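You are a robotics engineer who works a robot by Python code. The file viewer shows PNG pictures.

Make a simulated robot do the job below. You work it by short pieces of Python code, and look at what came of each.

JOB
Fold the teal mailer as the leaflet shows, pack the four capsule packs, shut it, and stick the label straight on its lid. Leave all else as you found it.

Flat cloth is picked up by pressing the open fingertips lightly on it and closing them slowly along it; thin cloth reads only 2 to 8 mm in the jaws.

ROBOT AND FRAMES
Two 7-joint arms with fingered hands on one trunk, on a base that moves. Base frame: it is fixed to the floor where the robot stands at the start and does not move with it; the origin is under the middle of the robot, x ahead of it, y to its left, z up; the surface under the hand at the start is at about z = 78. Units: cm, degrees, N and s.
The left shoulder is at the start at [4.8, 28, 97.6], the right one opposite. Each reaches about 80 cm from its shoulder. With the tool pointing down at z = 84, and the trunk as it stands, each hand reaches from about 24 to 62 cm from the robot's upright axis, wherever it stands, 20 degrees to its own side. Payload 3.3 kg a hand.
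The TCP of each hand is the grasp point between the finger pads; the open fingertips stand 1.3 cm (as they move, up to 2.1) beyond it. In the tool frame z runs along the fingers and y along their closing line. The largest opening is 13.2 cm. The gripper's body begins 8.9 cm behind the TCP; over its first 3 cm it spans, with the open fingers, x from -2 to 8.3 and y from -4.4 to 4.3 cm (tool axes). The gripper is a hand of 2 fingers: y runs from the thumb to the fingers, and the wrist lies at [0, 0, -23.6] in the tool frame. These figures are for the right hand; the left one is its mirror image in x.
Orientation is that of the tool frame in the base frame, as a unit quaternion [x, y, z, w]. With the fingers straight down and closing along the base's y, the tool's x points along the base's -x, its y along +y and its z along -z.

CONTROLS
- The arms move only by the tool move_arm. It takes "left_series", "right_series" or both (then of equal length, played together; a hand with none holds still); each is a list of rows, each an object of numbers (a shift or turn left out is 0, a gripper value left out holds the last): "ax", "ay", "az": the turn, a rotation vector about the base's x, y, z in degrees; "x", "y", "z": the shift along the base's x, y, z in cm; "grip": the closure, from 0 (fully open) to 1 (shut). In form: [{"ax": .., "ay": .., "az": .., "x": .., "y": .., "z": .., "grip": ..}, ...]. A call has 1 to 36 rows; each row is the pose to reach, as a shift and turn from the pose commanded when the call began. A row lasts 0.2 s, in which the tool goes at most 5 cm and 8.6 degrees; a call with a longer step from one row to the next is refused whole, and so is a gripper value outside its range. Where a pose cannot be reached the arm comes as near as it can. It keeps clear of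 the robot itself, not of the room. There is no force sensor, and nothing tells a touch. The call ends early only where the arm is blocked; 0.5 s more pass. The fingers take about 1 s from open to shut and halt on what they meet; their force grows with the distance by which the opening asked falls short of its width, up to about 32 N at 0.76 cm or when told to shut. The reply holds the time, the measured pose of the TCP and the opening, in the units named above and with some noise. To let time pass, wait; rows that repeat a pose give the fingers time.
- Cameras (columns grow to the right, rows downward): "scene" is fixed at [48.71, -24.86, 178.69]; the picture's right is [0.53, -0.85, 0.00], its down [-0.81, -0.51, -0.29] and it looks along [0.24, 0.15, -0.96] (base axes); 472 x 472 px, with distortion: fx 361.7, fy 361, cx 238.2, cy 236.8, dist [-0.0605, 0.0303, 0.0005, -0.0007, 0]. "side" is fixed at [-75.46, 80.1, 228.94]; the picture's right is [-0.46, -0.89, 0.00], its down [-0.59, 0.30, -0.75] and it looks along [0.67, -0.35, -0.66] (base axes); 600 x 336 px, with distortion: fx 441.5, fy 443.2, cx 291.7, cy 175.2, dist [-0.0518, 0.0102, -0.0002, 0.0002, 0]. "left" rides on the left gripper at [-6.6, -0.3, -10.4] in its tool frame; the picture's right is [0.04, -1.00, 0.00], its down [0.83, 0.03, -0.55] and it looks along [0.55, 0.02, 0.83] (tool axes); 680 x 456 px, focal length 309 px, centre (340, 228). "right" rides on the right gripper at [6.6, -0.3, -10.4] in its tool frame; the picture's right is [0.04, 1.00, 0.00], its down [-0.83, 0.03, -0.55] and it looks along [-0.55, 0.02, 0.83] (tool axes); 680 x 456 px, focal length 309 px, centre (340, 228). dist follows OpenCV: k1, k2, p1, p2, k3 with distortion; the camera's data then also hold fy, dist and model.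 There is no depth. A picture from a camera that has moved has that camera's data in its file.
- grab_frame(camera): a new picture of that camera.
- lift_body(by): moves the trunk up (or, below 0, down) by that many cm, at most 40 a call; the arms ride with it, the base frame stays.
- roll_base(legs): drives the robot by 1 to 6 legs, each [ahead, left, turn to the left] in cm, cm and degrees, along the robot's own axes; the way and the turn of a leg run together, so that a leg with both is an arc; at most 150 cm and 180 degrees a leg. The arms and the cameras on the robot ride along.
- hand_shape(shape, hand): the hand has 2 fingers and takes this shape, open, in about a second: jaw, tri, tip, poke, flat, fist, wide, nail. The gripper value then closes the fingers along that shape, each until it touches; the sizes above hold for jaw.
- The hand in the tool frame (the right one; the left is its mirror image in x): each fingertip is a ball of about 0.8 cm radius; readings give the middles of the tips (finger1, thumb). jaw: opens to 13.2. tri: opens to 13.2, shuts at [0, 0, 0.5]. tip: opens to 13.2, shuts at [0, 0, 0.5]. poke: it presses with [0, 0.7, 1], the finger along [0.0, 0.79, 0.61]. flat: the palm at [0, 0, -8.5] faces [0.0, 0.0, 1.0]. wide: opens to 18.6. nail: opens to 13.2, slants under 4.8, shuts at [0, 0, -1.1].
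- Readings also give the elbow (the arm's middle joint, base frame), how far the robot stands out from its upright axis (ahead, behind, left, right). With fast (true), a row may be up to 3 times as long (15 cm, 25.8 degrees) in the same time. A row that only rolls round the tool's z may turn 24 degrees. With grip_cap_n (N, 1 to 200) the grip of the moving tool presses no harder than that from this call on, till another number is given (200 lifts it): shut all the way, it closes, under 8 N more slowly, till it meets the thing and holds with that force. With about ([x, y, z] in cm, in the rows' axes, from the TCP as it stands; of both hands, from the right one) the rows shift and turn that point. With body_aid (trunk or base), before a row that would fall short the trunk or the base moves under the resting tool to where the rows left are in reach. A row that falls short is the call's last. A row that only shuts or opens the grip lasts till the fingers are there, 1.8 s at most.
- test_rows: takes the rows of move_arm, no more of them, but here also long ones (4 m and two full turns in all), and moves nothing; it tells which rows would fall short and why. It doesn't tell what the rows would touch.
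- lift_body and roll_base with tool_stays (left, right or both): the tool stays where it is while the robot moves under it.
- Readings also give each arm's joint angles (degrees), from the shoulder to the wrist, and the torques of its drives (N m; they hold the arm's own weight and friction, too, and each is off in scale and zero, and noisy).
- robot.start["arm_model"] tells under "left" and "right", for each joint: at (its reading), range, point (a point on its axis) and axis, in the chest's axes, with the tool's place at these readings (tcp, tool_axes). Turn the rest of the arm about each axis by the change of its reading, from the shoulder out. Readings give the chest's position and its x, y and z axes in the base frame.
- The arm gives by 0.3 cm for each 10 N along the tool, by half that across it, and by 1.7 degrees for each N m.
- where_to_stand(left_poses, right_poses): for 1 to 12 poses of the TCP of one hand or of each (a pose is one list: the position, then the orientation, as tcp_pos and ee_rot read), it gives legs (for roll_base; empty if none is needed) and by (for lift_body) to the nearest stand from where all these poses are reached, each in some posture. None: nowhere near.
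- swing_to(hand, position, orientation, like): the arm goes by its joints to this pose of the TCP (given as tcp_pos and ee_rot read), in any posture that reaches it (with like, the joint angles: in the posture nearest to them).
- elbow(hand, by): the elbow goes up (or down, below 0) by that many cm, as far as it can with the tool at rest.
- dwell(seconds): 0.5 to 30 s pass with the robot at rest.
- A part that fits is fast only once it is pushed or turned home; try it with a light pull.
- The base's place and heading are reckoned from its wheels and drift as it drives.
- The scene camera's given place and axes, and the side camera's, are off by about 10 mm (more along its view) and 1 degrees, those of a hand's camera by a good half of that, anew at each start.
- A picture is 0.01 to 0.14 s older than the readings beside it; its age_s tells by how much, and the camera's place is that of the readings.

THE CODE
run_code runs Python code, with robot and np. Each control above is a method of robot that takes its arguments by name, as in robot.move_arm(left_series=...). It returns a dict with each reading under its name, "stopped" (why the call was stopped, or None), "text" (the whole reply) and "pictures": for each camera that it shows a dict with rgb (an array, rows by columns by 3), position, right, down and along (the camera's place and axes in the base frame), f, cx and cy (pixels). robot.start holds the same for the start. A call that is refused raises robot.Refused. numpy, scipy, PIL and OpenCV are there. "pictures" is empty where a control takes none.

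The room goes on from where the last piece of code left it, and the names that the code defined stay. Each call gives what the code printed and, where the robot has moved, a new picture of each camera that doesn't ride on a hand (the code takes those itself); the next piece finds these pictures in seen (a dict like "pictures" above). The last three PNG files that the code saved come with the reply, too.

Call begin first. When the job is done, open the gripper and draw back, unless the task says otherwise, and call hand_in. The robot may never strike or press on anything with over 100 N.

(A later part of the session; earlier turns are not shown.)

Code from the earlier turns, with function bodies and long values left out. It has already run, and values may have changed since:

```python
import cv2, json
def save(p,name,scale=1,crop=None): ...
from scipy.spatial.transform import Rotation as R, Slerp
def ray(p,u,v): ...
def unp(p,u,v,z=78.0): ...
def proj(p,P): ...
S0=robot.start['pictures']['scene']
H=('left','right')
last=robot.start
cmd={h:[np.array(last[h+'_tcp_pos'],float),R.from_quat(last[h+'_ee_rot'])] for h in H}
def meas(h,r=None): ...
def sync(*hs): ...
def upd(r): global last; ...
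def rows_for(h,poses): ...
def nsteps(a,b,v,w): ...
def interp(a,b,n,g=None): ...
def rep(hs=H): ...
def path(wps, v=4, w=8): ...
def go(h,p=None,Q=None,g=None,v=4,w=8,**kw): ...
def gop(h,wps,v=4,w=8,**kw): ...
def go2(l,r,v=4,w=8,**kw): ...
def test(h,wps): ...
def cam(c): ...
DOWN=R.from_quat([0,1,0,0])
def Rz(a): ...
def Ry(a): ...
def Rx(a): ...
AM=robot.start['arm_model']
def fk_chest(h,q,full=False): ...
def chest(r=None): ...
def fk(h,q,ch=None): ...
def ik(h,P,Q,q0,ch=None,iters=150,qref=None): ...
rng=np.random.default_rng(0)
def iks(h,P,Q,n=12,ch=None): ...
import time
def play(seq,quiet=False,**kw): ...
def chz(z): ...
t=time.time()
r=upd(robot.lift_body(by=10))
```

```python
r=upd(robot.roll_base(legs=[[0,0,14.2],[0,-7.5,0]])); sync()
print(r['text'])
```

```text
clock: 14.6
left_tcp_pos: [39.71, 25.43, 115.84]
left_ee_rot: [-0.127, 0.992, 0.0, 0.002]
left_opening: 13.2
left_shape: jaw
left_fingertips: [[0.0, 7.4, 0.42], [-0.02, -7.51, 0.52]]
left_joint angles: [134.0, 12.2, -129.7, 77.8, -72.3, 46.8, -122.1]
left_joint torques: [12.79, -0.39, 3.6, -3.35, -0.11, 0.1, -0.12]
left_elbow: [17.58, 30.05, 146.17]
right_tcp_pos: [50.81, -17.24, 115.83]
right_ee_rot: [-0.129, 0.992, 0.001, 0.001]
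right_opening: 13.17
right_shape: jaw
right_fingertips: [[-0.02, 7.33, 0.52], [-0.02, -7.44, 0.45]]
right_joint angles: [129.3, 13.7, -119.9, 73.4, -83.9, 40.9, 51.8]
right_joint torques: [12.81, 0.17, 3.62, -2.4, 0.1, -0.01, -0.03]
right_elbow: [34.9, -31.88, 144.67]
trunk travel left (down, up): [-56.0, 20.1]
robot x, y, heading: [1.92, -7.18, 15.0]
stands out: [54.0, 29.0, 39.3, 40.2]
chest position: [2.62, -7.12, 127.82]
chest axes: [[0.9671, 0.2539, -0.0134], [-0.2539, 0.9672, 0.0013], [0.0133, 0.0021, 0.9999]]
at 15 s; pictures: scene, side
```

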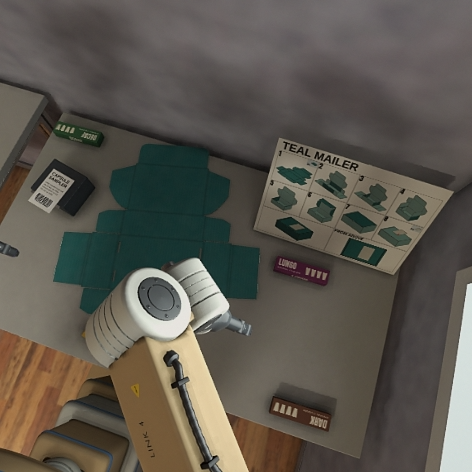

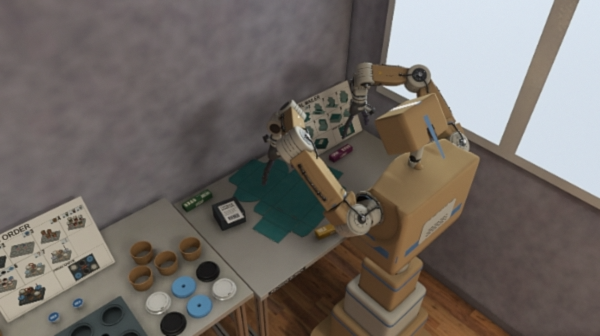

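```python
W0=np.array([1.92,-7.18,0.]); WR=Rz(14.7)
def toW(p): return WR.inv().apply(np.array(p,float)-W0)
def meas(h,r=None):
    r=r or last
    return toW(r[h+'_tcp_pos']),WR.inv()*R.from_quat(r[h+'_ee_rot'])
def rows_for(h,poses):
    p0,R0=cmd[h]; out=[]
    for p,Q,g in poses:
        d=WR.apply(np.array(p)-p0); rv=WR.apply(np.degrees((Q*R0.inv()).as_rotvec()))
        row=dict(x=float(d[0]),y=float(d[1]),z=float(d[2]),ax=float(rv[0]),ay=float(rv[1]),az=float(rv[2]))
        if g is not None: row['grip']=float(g)
        out.append(row)
    return out
def chest(r=None):
    r=r or last
    return toW(r['chest position']),WR.inv().as_matrix()@np.array(r['chest axes']).T
def camW(p):
    p=dict(p); p['position']=toW(p['position'])
    for k in('right','down','along'): p[k]=WR.inv().apply(np.array(p[k],float))
    return p
def cam(c):
    p=camW(robot.grab_frame(camera=c)['pictures'][c]); p['name']=c
    if c in H: p['tool']=meas(c)
    return p
def mir(Q): return R.from_matrix(np.diag([1,-1,1.])@Q.as_matrix()@np.diag([-1,1,1.]))
def mp(p): return np.array(p,float)*[1,-1,1]
DR=DOWN; DL=mir(DOWN)
sync()
def show(p,name,scale=2,crop=None):
    im=p['rgb']
    if p.get('name') in H: im=im[::-1,::-1].copy()
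    save(im,name,scale,crop)
gop('left',[((42,22,104),Rz(-90)*DOWN)],w=8)
gop('left',[((42,20,100),DL)],w=8)
go('right',(42,-12,100),DR)
VL=[cam('left')];VR=[cam('right')]
show(VL[-1],'l.png'); show(VR[-1],'r.png')
```

```text
ODD: {'left hand out of reach, approached as far as the arm can': 'row 11 (row 11: joint 3, 7 at its end (1 is at the shoulder); short by 1.1 cm and 9.0 degrees)'}
STOPPED: None
left at [ 42.1   22.07 106.22] err [-2.73  0.12 -9.62] rot err 73.7 open 13.2 j [135, 12, -146, 99, -40, 36, -172]
ODD: {'left hand out of reach, approached as far as the arm can': 'row 1 (row 1: joint 3, 7 at its end (1 is at the shoulder); short by 0.4 cm and 7.0 degrees)'}
STOPPED: None
left at [ 42.09  21.82 106.17] err [-0.01 -0.24 -0.05] rot err 0.7 open 13.2 j [135, 12, -146, 99, -40, 36, -173]
right at [ 42.05 -11.85 100.19] err [0.05 0.15 0.19] rot err 0.2 open 13.17 j [112, 5, -118, 85, -66, 23, 80]
at 20 s; pictures: scene, side, l.png, r.png
```

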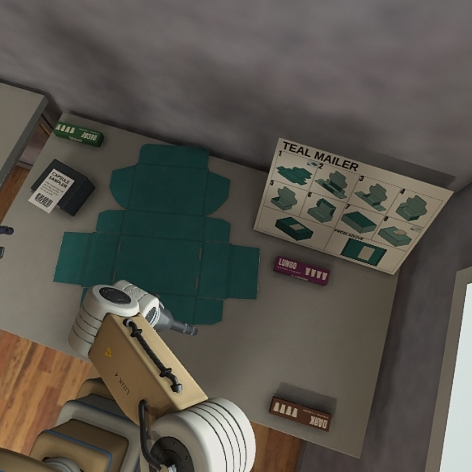

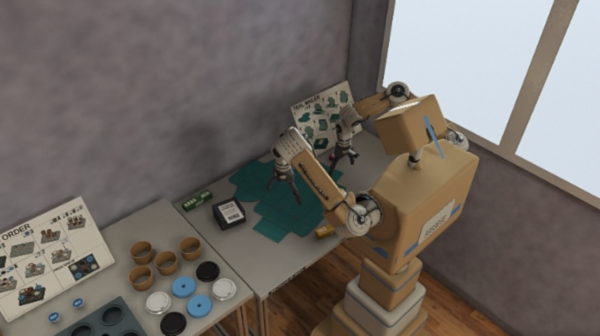

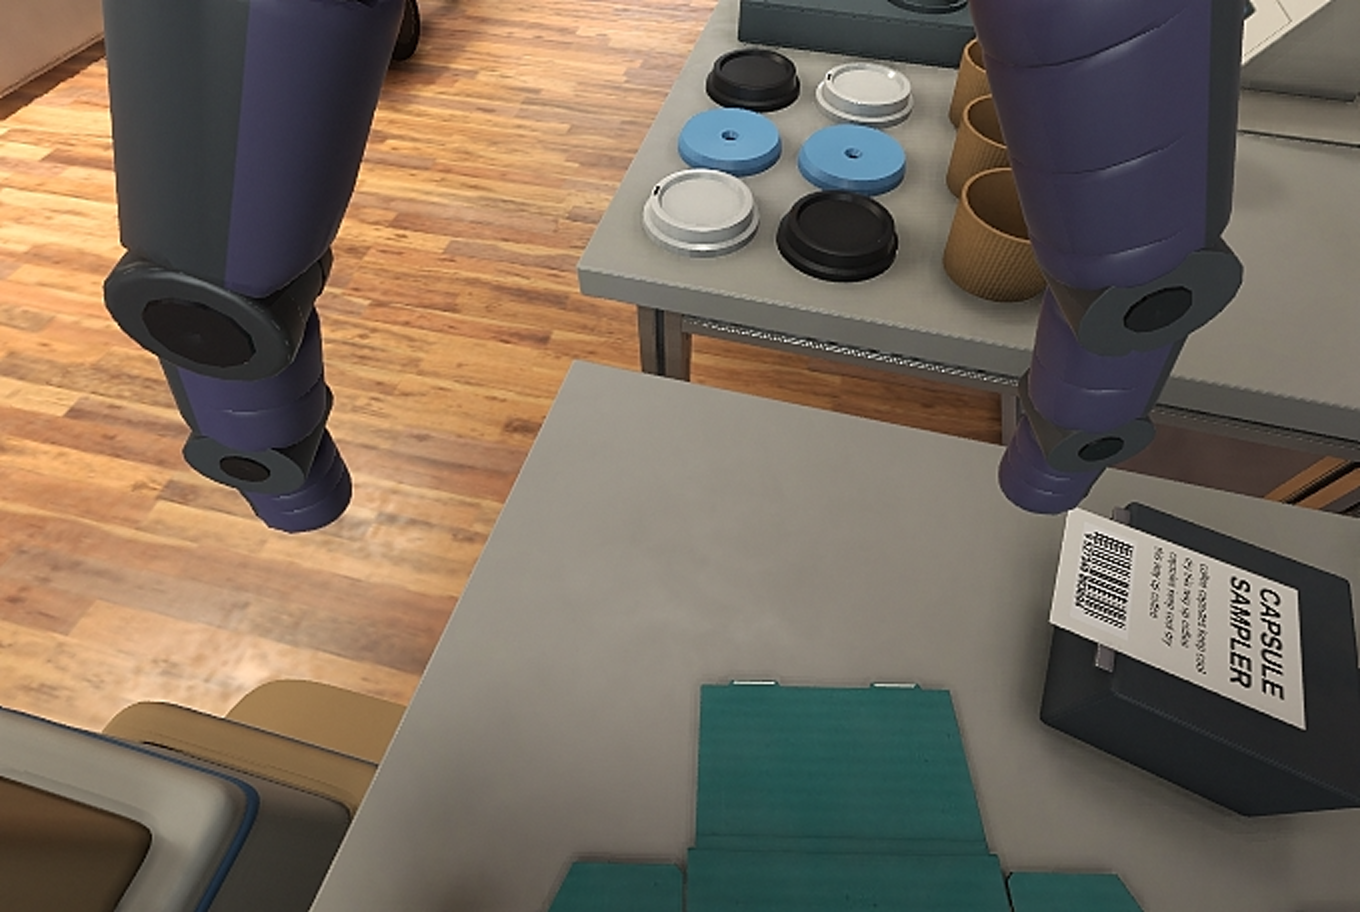

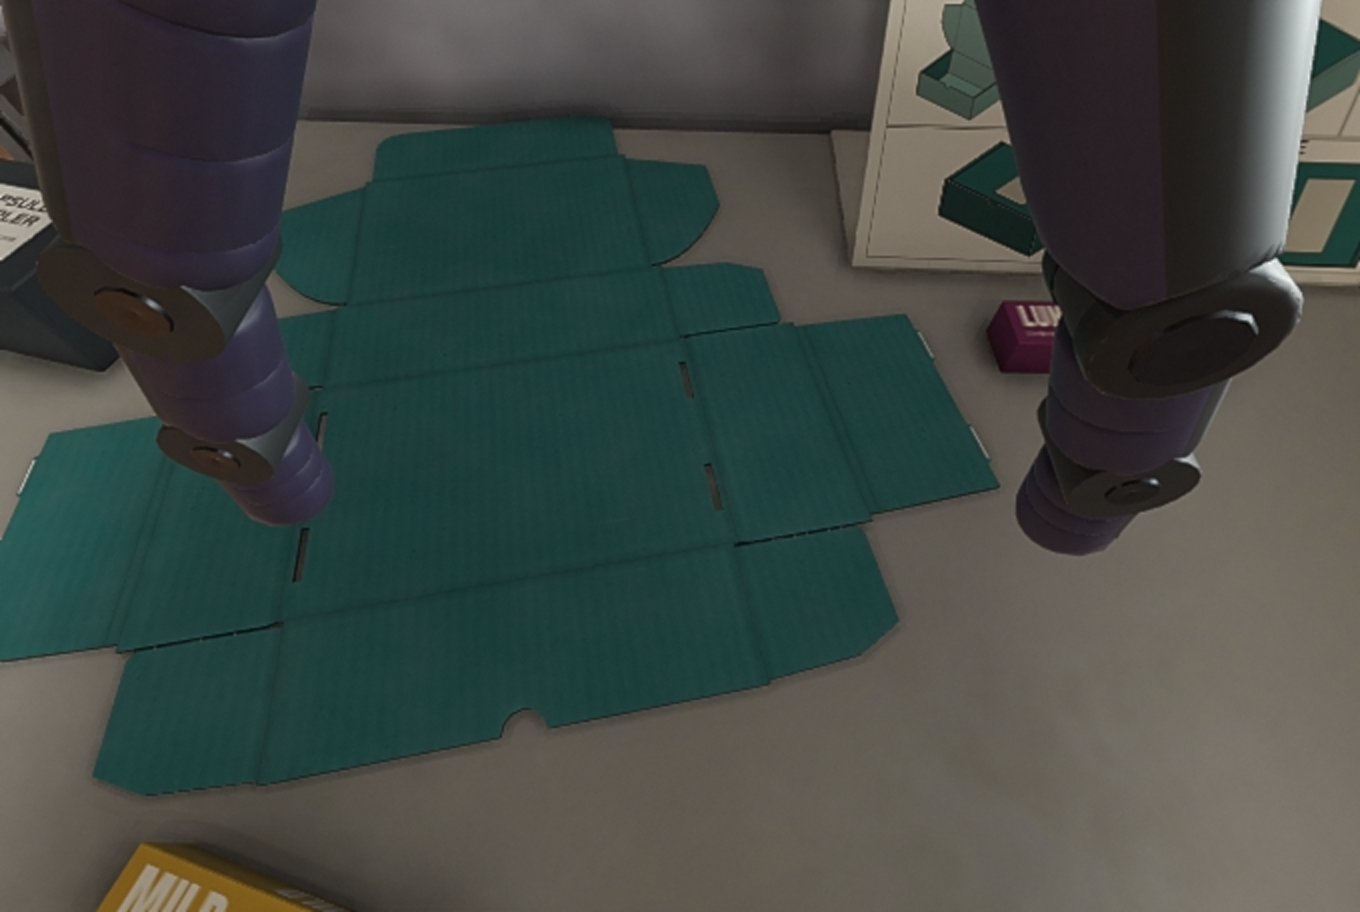

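```python
go('right',(42,-22,100),DR)
gop('left',[((42,20,102),DOWN),((42,18,100),Rz(90)*DOWN),((42,12,100),DL)],w=20)
VL.append(cam('left')); show(VL[-1],'l.png')
go('left',(42,3,95),Rz(-25)*DL)
VL.append(cam('left')); show(VL[-1],'l2.png')
go('left',(48,16,92),Rz(-40)*Ry(-15)*DL)
VL.append(cam('left')); show(VL[-1],'l3.png')
```

```text
right at [ 41.98 -22.08 100.11] err [-0.02 -0.08  0.11] rot err 0.4 open 13.17 j [114, 22, -121, 95, -66, 19, 71]
Traceback (most recent call last):
  File "code12", line 3, in <module>
    gop('left',[((42,20,102),DOWN),((42,18,100),Rz(90)*DOWN),((42,12,100),DL)],w=20)
    ~~~^^^^^^^^^^^^^^^^^^^^^^^^^^^^^^^^^^^^^^^^^^^^^^^^^^^^^^^^^^^^^^^^^^^^^^^^^^^^^
  File "code3", line 57, in gop
    def gop(h,wps,v=4,w=8,**kw): return play(path({h:wps},v,w),**kw)
                                        ~~~~^^^^^^^^^^^^^^^^^^^^^^^^
  File "code8", line 6, in play
    r=upd(robot.move_arm(**a,**kw))
          ~~~~~~~~~~~~~~^^^^^^^^^^
Refused: row 1 steps farther than a row can; nothing moved
at 21 s; pictures: scene, side
```

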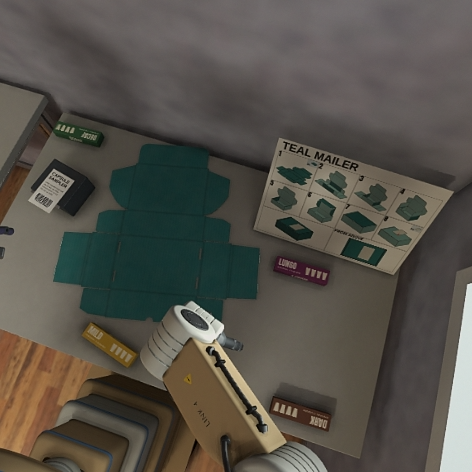

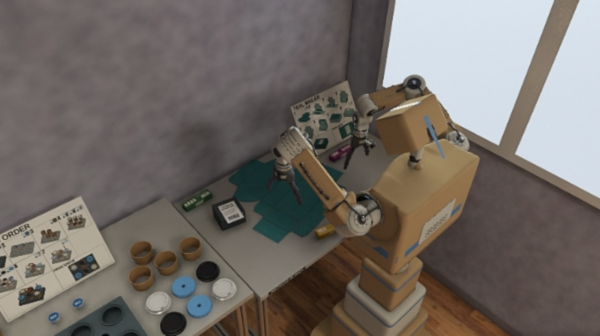

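```python
go('left',(42,20,102),DOWN); go('left',(42,18,100),Rz(90)*DOWN); go('left',(42,12,100),DL)
VL.append(cam('left')); show(VL[-1],'l.png')
go('left',(42,8,95),Rz(-25)*DL)
VL.append(cam('left')); show(VL[-1],'l2.png')
go('left',(48,18,92),Rz(-50)*Ry(-15)*DL)
VL.append(cam('left')); show(VL[-1],'l3.png')
```

```text
left at [ 41.98  20.04 102.16] err [-0.02  0.04  0.16] rot err 0.5 open 13.2 j [117, 18, -122, 95, -65, 22, -105]
left at [ 41.95  17.99 100.02] err [-0.05 -0.01  0.02] rot err 0.7 open 13.2 j [110, 16, -115, 90, -71, 18, -17]
left at [ 41.98  11.96 100.11] err [-0.02 -0.04  0.11] rot err 0.5 open 13.2 j [108, 7, -112, 84, -71, 20, 77]
left at [42.17  8.   95.  ] err [ 0.17  0.   -0.  ] rot err 0.3 open 13.2 j [103, -3, -119, 76, -64, 19, 54]
left at [48.26 18.05 92.06] err [0.26 0.05 0.06] rot err 0.3 open 13.2 j [101, 22, -126, 86, -44, 8, 17]
at 33 s; pictures: scene, side, l.png, l2.png, l3.png
```

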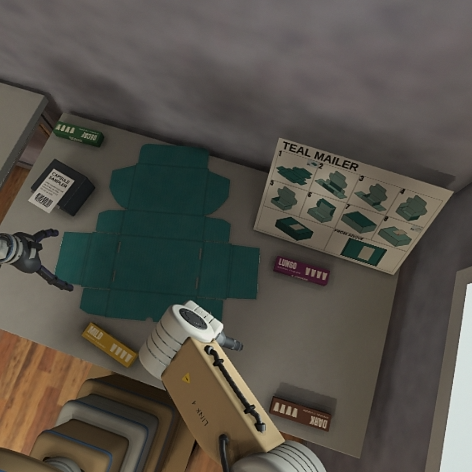

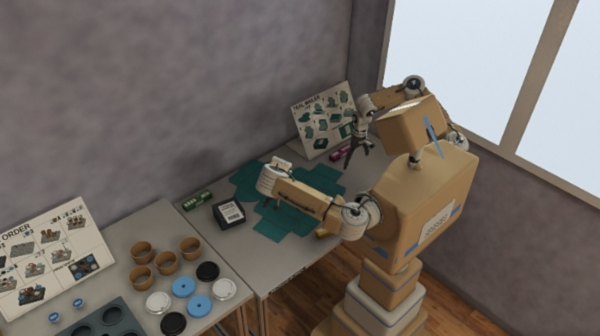

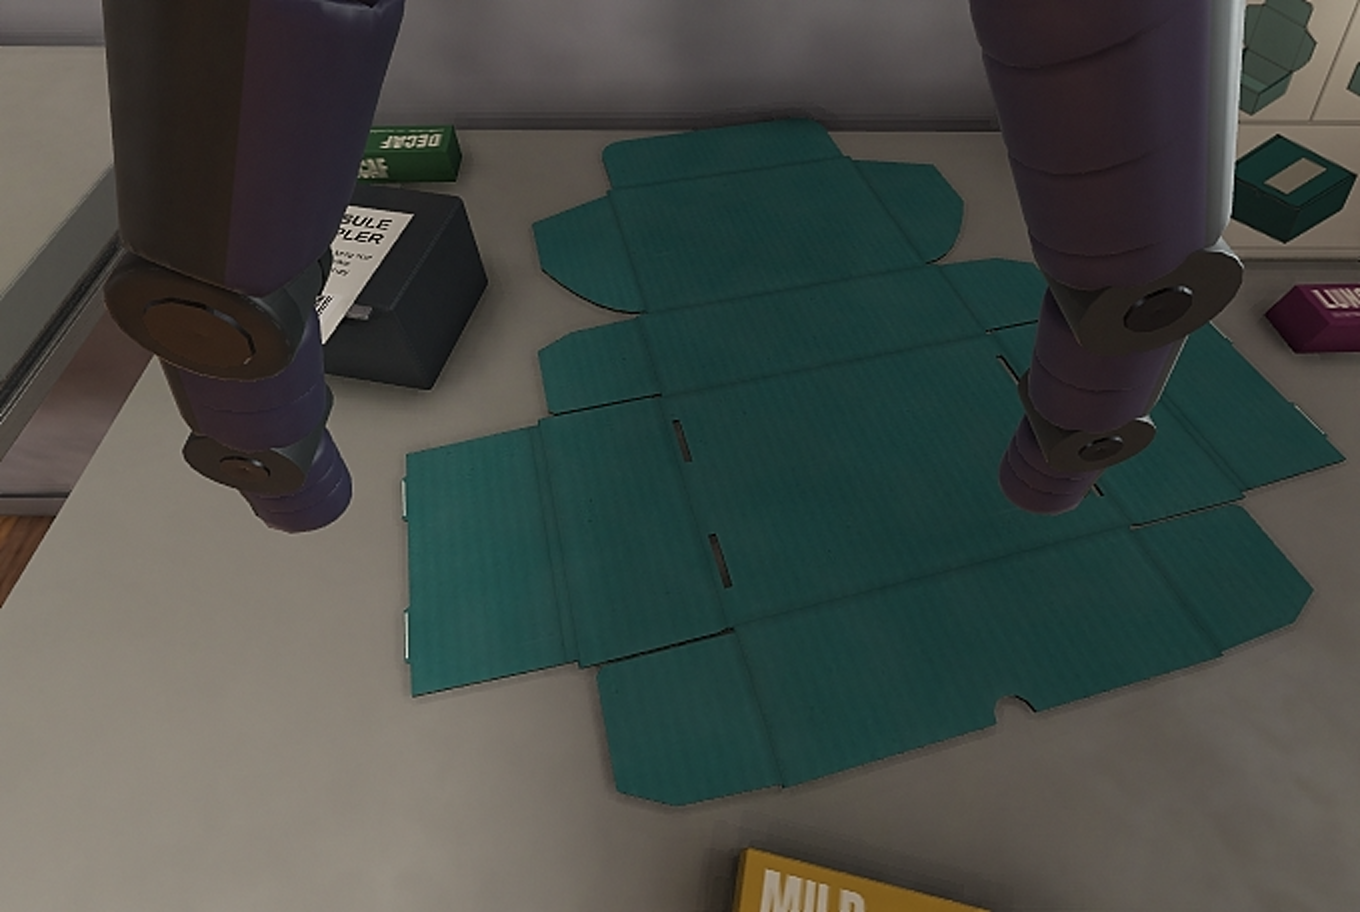

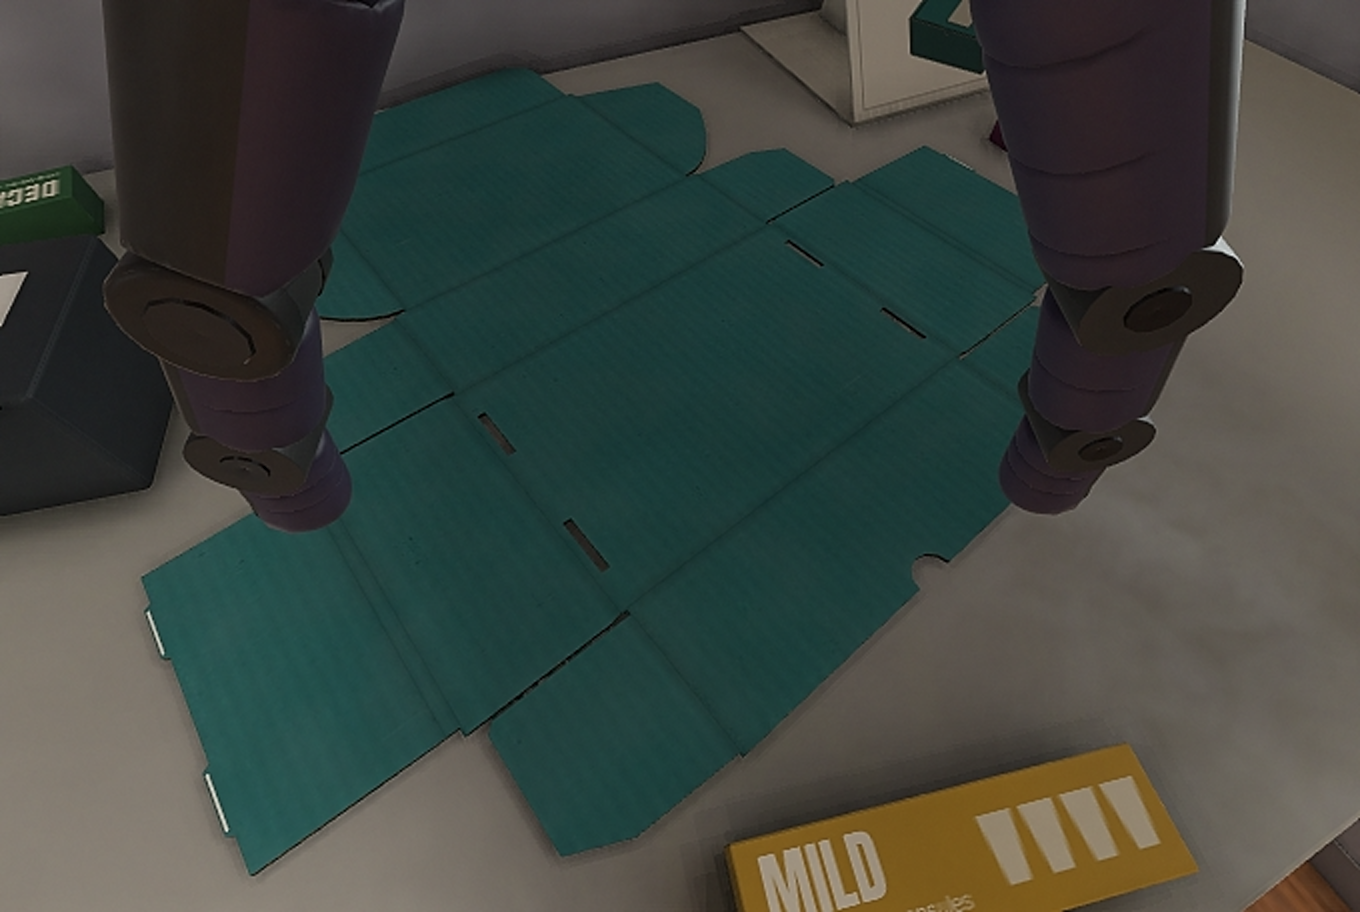

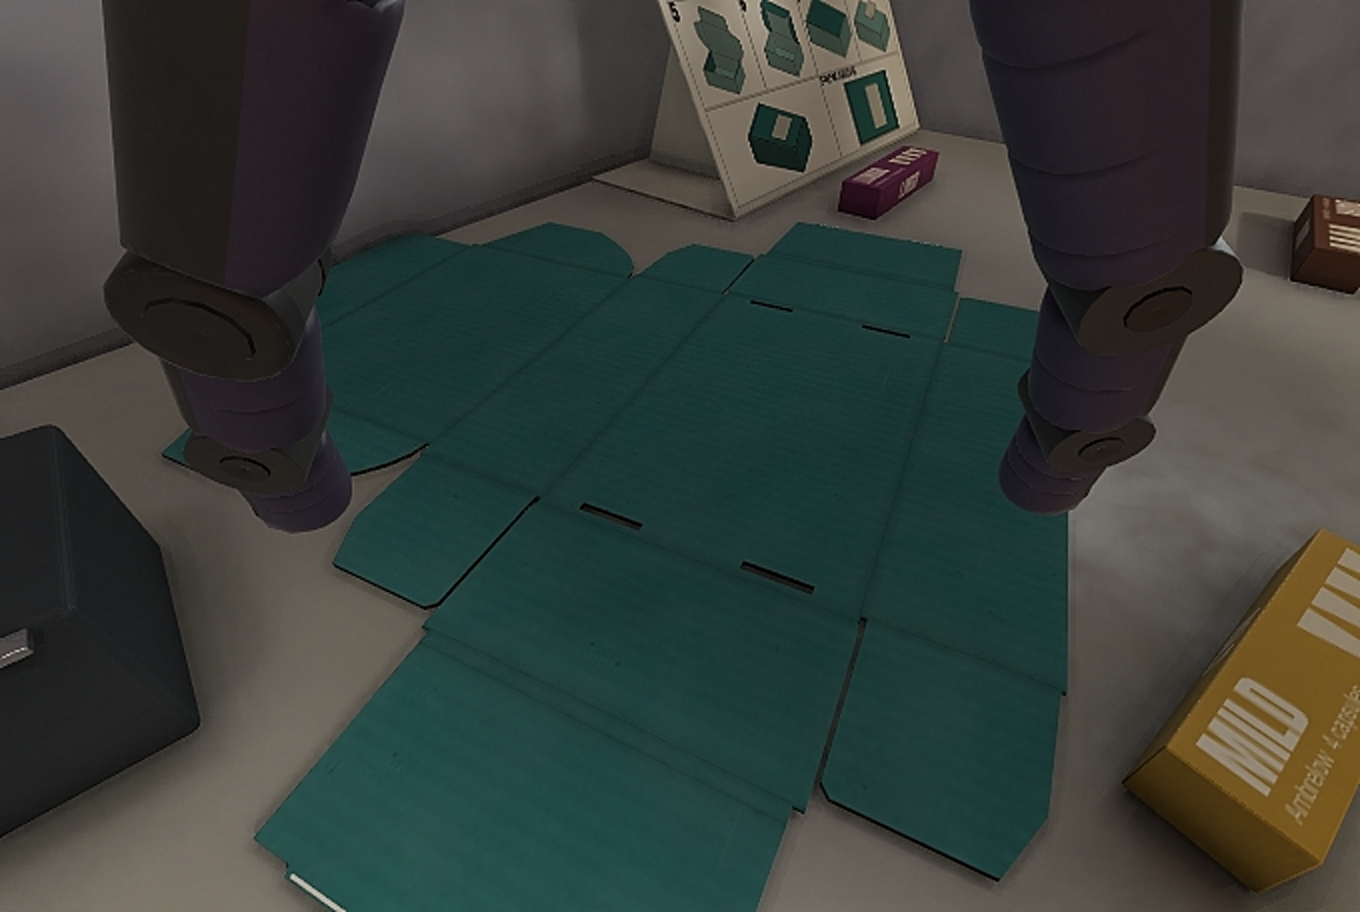

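```python
go('left',(40,26,98),DL)
go('right',(42,-8,95),Rz(25)*DR)
VR.append(cam('right')); show(VR[-1],'r.png')
go('right',(50,-18,92),Rz(70)*Ry(-15)*DR)
VR.append(cam('right')); show(VR[-1],'r2.png')
go('right',(44,-6,95),Rz(-20)*Ry(10)*DR)
VR.append(cam('right')); show(VR[-1],'r3.png')
```

```text
left at [40.12 26.18 98.25] err [0.12 0.18 0.25] rot err 0.3 open 13.2 j [110, 32, -118, 101, -70, 12, 68]
right at [42.05 -7.79 95.02] err [0.05 0.21 0.02] rot err 0.3 open 13.17 j [105, -4, -122, 77, -60, 21, 58]
right at [ 50.04 -17.88  92.11] err [0.04 0.12 0.11] rot err 0.1 open 13.17 j [99, 18, -126, 72, -44, 20, -9]
right at [44.21 -5.99 95.08] err [0.21 0.01 0.08] rot err 0.3 open 13.17 j [96, -16, -125, 39, -72, 41, 77]
at 42 s; pictures: scene, side, r.png, r2.png, r3.png
```

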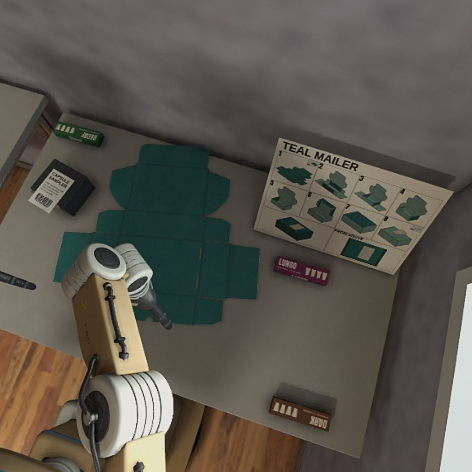

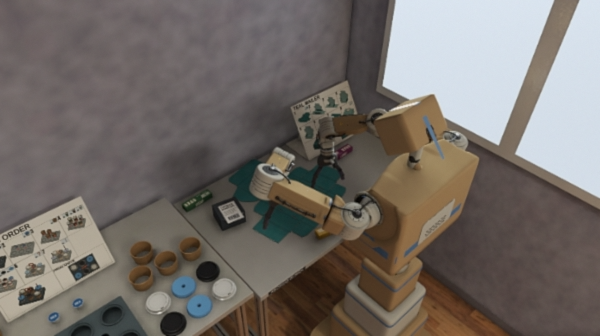

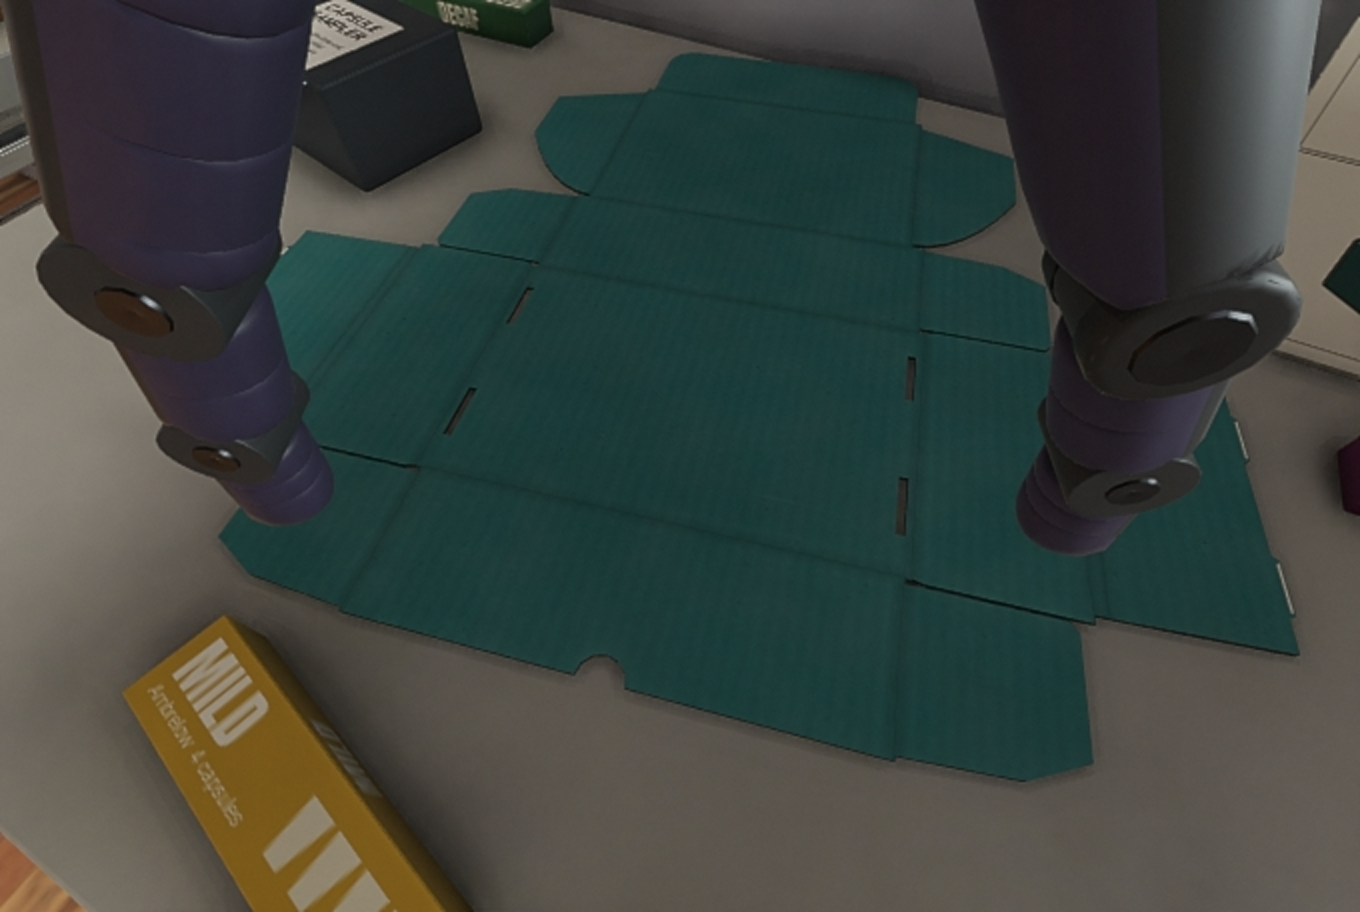

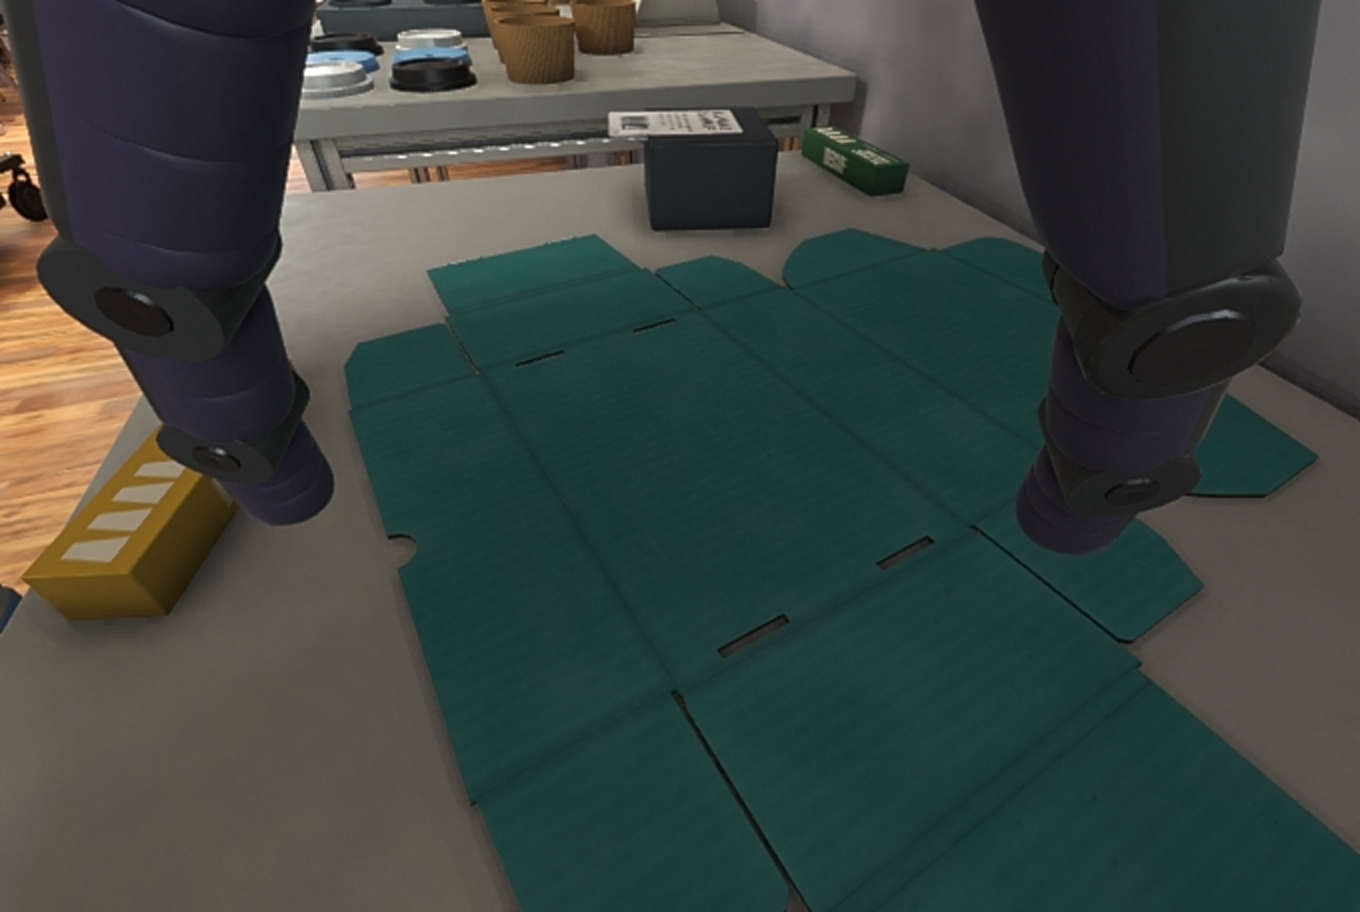

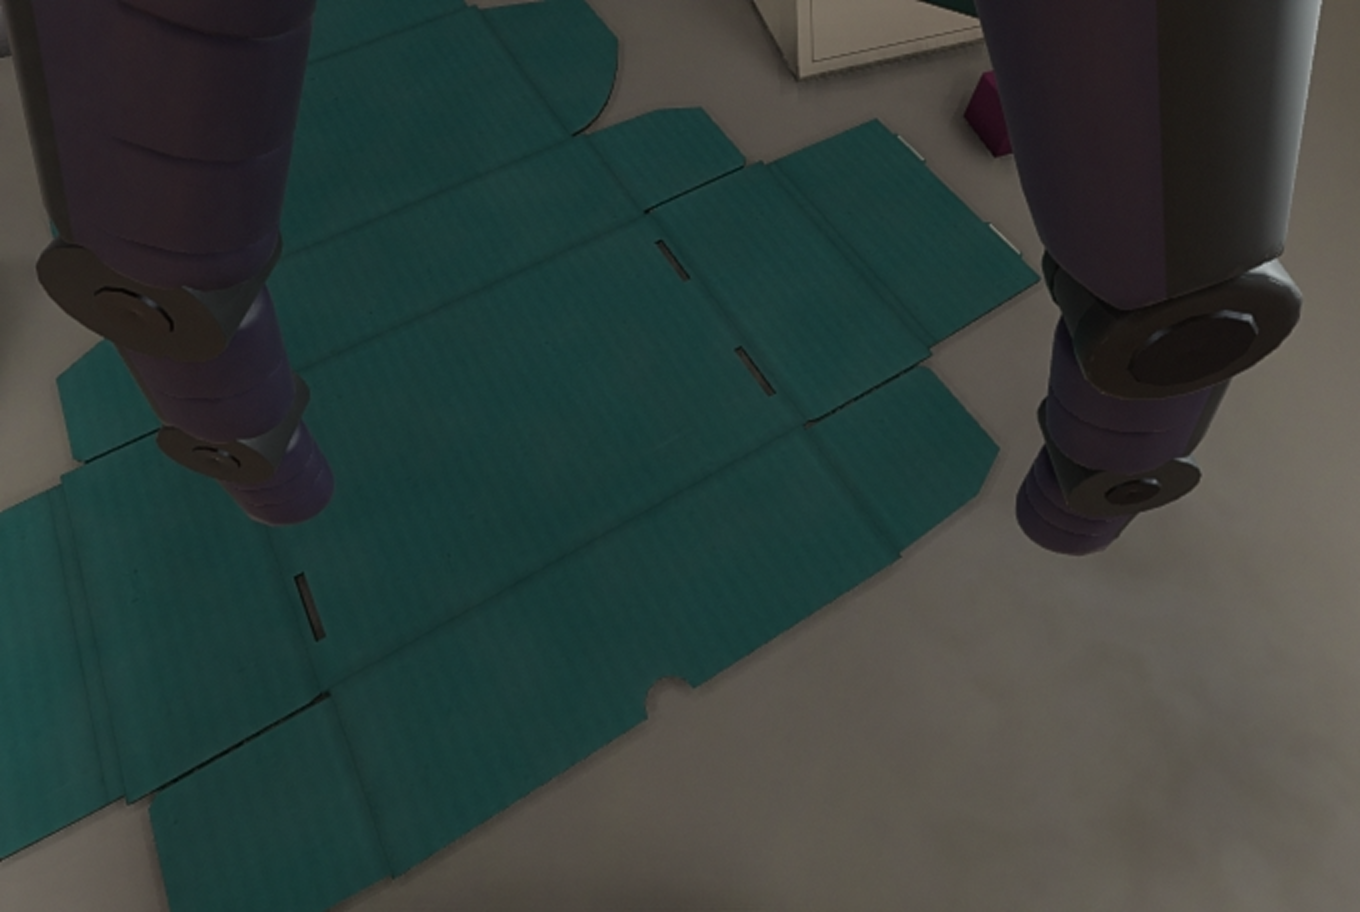

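```python
from scipy.optimize import least_squares
obs=[
(VR[0],dict(sLF=(301,555),sRF=(713,487),sRB=(686,380),RF=(998,487),RB=(906,315),LB=(49,434),eRF=(899,620),eLF=(94,775),nL=(501,737),nR=(549,727),wR=(707,166))),
(VR[1],dict(sLF=(460,410),sLB=(520,305),sRF=(902,506),sRB=(911,378),RF=(1298,654),LB=(306,231),eRF=(1093,762),eLF=(219,536),nL=(573,673),nR=(626,688),wL=(558,97))),
(VR[2],dict(sLF=(540,358),sLB=(655,325),sRF=(754,636),sRB=(905,553),LF=(427,270),LB=(595,235),nR=(398,569),nL=(387,536),wR=(1317,457),wL=(851,228),eLF=(358,343))),
(VR[3],dict(sLF=(310,606),sRF=(755,371),sRB=(673,260),RF=(1039,280),RB=(877,119),eRF=(999,449),nL=(647,717),nR=(695,687))),
(VL[0],dict(LF=(702,685),LB=(948,689))),
(VL[1],dict(sLF=(720,560),sLB=(682,441),RF=(1345,460),LF=(413,695),LB=(406,454),eRF=(1313,589),eLF=(617,792),nL=(996,723),nR=(1036,711),wR=(933,165),wL=(532,224))),
(VL[2],dict(sLF=(586,545),sLB=(497,433),sRF=(903,323),sRB=(805,253),RB=(924,146),LF=(252,875),LB=(141,578),eLF=(561,856),nL=(919,589),nR=(950,560),wR=(659,83))),
(VL[3],dict(sLF=(778,577),sLB=(611,516),sRF=(886,331),sRB=(771,306),RF=(962,250),RB=(799,223),LB=(254,837),eLF=(1000,877),wR=(550,223),wL=(163,453)))]
obs=[(p,{k:(680-u/2,456-v/2) for k,(u,v) in d.items()}) for p,d in obs]
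SC=camW(S0); SC['name']='scene'
obs.append((SC,{k:(u/2.5,v/2.5) for k,(u,v) in dict(sLF=(286,690),sLB=(299,617),sRF=(492,708),sRB=(501,634),RF=(642,747),RB=(648,620),LF=(133,704),LB=(161,580),eRF=(553,801),eLF=(200,768),wR=(575,449),wL=(281,426)).items()}))
names=sorted({k for p,d in obs for k in d})
def corr(p,c):
    q=dict(p); M=np.array([p['right'],p['down'],p['along']]).T
    q['position']=np.array(p['position'])+M@c[:3]; M2=M@R.from_rotvec(np.radians(c[3:])).as_matrix()
    q['right'],q['down'],q['along']=M2.T; return q
CN=['left','right','scene']
def res(x):
    P=x[18:].reshape(-1,3); out=[]
    for p,d in obs:
        q=corr(p,x[6*CN.index(p['name']):][:6])
        out.append((proj(q,[P[names.index(k)] for k in d])-np.array(list(d.values()))).ravel())
    out.append(x[:18]/np.array([.6]*12+[1.5]*6)*0.7)
    return np.concatenate(out)
x0=np.r_[np.zeros(18),np.ravel([unp(SC,*obs[-1][1][k]) if k in obs[-1][1] else (40,0,78) for k in names])]
s=least_squares(res,x0,loss='soft_l1'); x=s.x
print('rms',np.sqrt(np.mean(s.fun**2)),np.abs(s.fun).max()); print(x[:18].reshape(3,6))
BP=dict(zip(names,x[18:].reshape(-1,3)))
for k in names: print(k,BP[k])
CAL={n:x[6*i:6*i+6] for i,n in enumerate(CN)}
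```

```text
rms 0.48575750893200537 1.502806796969395
[[-0.01  0.31 -0.12 -0.01  0.17 -0.9 ]
 [-0.26  0.56  0.72  0.26  0.05 -0.02]
 [-0.25 -0.76  0.47  0.38  0.68 -0.37]]
LB [57.1  28.16 78.7 ]
LF [42.83 24.75 78.78]
RB [ 69.82 -27.23  78.76]
RF [ 55.67 -30.63  78.71]
eLF [38.42 14.62 78.67]
eRF [ 47.23 -23.36  78.83]
nL [40.83 -3.73 78.78]
nR [41.34 -5.94 78.81]
sLB [57.82 11.08 78.74]
sLF [49.62  9.18 78.74]
sRB [ 62.99 -11.69  78.86]
sRF [ 54.86 -13.58  78.84]
wL [79.55 22.75 78.76]
wR [ 87.67 -12.49  78.87]
at 42 s; pictures: none, as the robot has not moved
```

```python
def cam(c,avg=1):
    p=camW(robot.grab_frame(camera=c)['pictures'][c]); p['name']=c
    if avg>1:
        p['rgb']=np.mean([p['rgb']]+[robot.grab_frame(camera=c)['pictures'][c]['rgb'] for _ in range(avg-1)],0).astype(np.uint8)
    if c in H: p['tool']=meas(c)
    return corr(p,CAL[c])
ZB=78.78
def rect(p,c,yaw,xr,yr,z=ZB,s=20,grid=True,gain=1.6):
    xs=np.arange(xr[1],xr[0],-1/s); ys=np.arange(yr[1],yr[0],-1/s)
    X,Y=np.meshgrid(xs,ys,indexing='ij')
    P=Rz(yaw).apply(np.c_[X.ravel(),Y.ravel(),np.zeros(X.size)])+[c[0],c[1],z]
    uv=proj(p,P)-0.5
    im=cv2.remap(p['rgb'],uv[:,0].reshape(X.shape).astype(np.float32),uv[:,1].reshape(X.shape).astype(np.float32),cv2.INTER_CUBIC)
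    im=np.clip(im*gain,0,255).astype(np.uint8)
    if grid:
        for a in range(int(np.ceil(xr[0])),int(xr[1])+1):
            v=int(round((xr[1]-a)*s)); cv2.line(im,(0,v),(14 if a%5==0 else 6,v),(255,255,0),1)
            if a%5==0: cv2.putText(im,str(a),(16,v+4),0,0.45,(255,255,0),1)
        for b in range(int(np.ceil(yr[0])),int(yr[1])+1):
            u=int(round((yr[1]-b)*s)); cv2.line(im,(u,0),(u,14 if b%5==0 else 6),(255,255,0),1)
            if b%5==0: cv2.putText(im,str(b),(u-8,28),0,0.45,(255,255,0),1)
        for a in range(int(np.ceil(xr[0]/5))*5,int(xr[1])+1,5):
            for b in range(int(np.ceil(yr[0]/5))*5,int(yr[1])+1,5):
                cv2.circle(im,(int(round((yr[1]-b)*s)),int(round((xr[1]-a)*s))),1,(255,60,60),-1)
    return im
bc=np.mean([BP[k] for k in('sLB','sLF','sRB','sRF')],0); d=(BP['RF']+BP['RB']-BP['LF']-BP['LB']); byaw=np.degrees(np.arctan2(d[0],-d[1])); print(bc,byaw)
for k in names: print(k,Rz(-byaw).apply(BP[k]-bc))
save(rect(corr(VL[1],CAL['left']),bc,byaw,(-20,42),(-32,32)),'a.png')
save(rect(corr(VR[1],CAL['right']),bc,byaw,(-20,42),(-32,32)),'b.png')
save(rect(corr(SC,CAL['scene']),(0,0),0,(15,100),(-75,60),s=10),'c.png')
```

```text
[56.32 -1.25 78.8 ] 12.991788212296827
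LB [ 7.37 28.48 -0.1 ]
LF [-7.3  28.37 -0.02]
RB [  7.32 -28.35  -0.03]
RF [ -7.24 -28.47  -0.09]
eLF [-13.88  19.49  -0.12]
eRF [-13.83 -19.5    0.04]
nL [-15.65   1.06  -0.02]
nR [-15.65  -1.2    0.02]
sLB [ 4.23 11.68 -0.05]
sLF [-4.18 11.67 -0.05]
sRB [  4.15 -11.67   0.06]
sRF [ -4.2  -11.68   0.05]
wL [28.03 18.16 -0.04]
wR [ 28.02 -18.     0.07]
at 42 s; pictures: a.png, b.png, c.png
```

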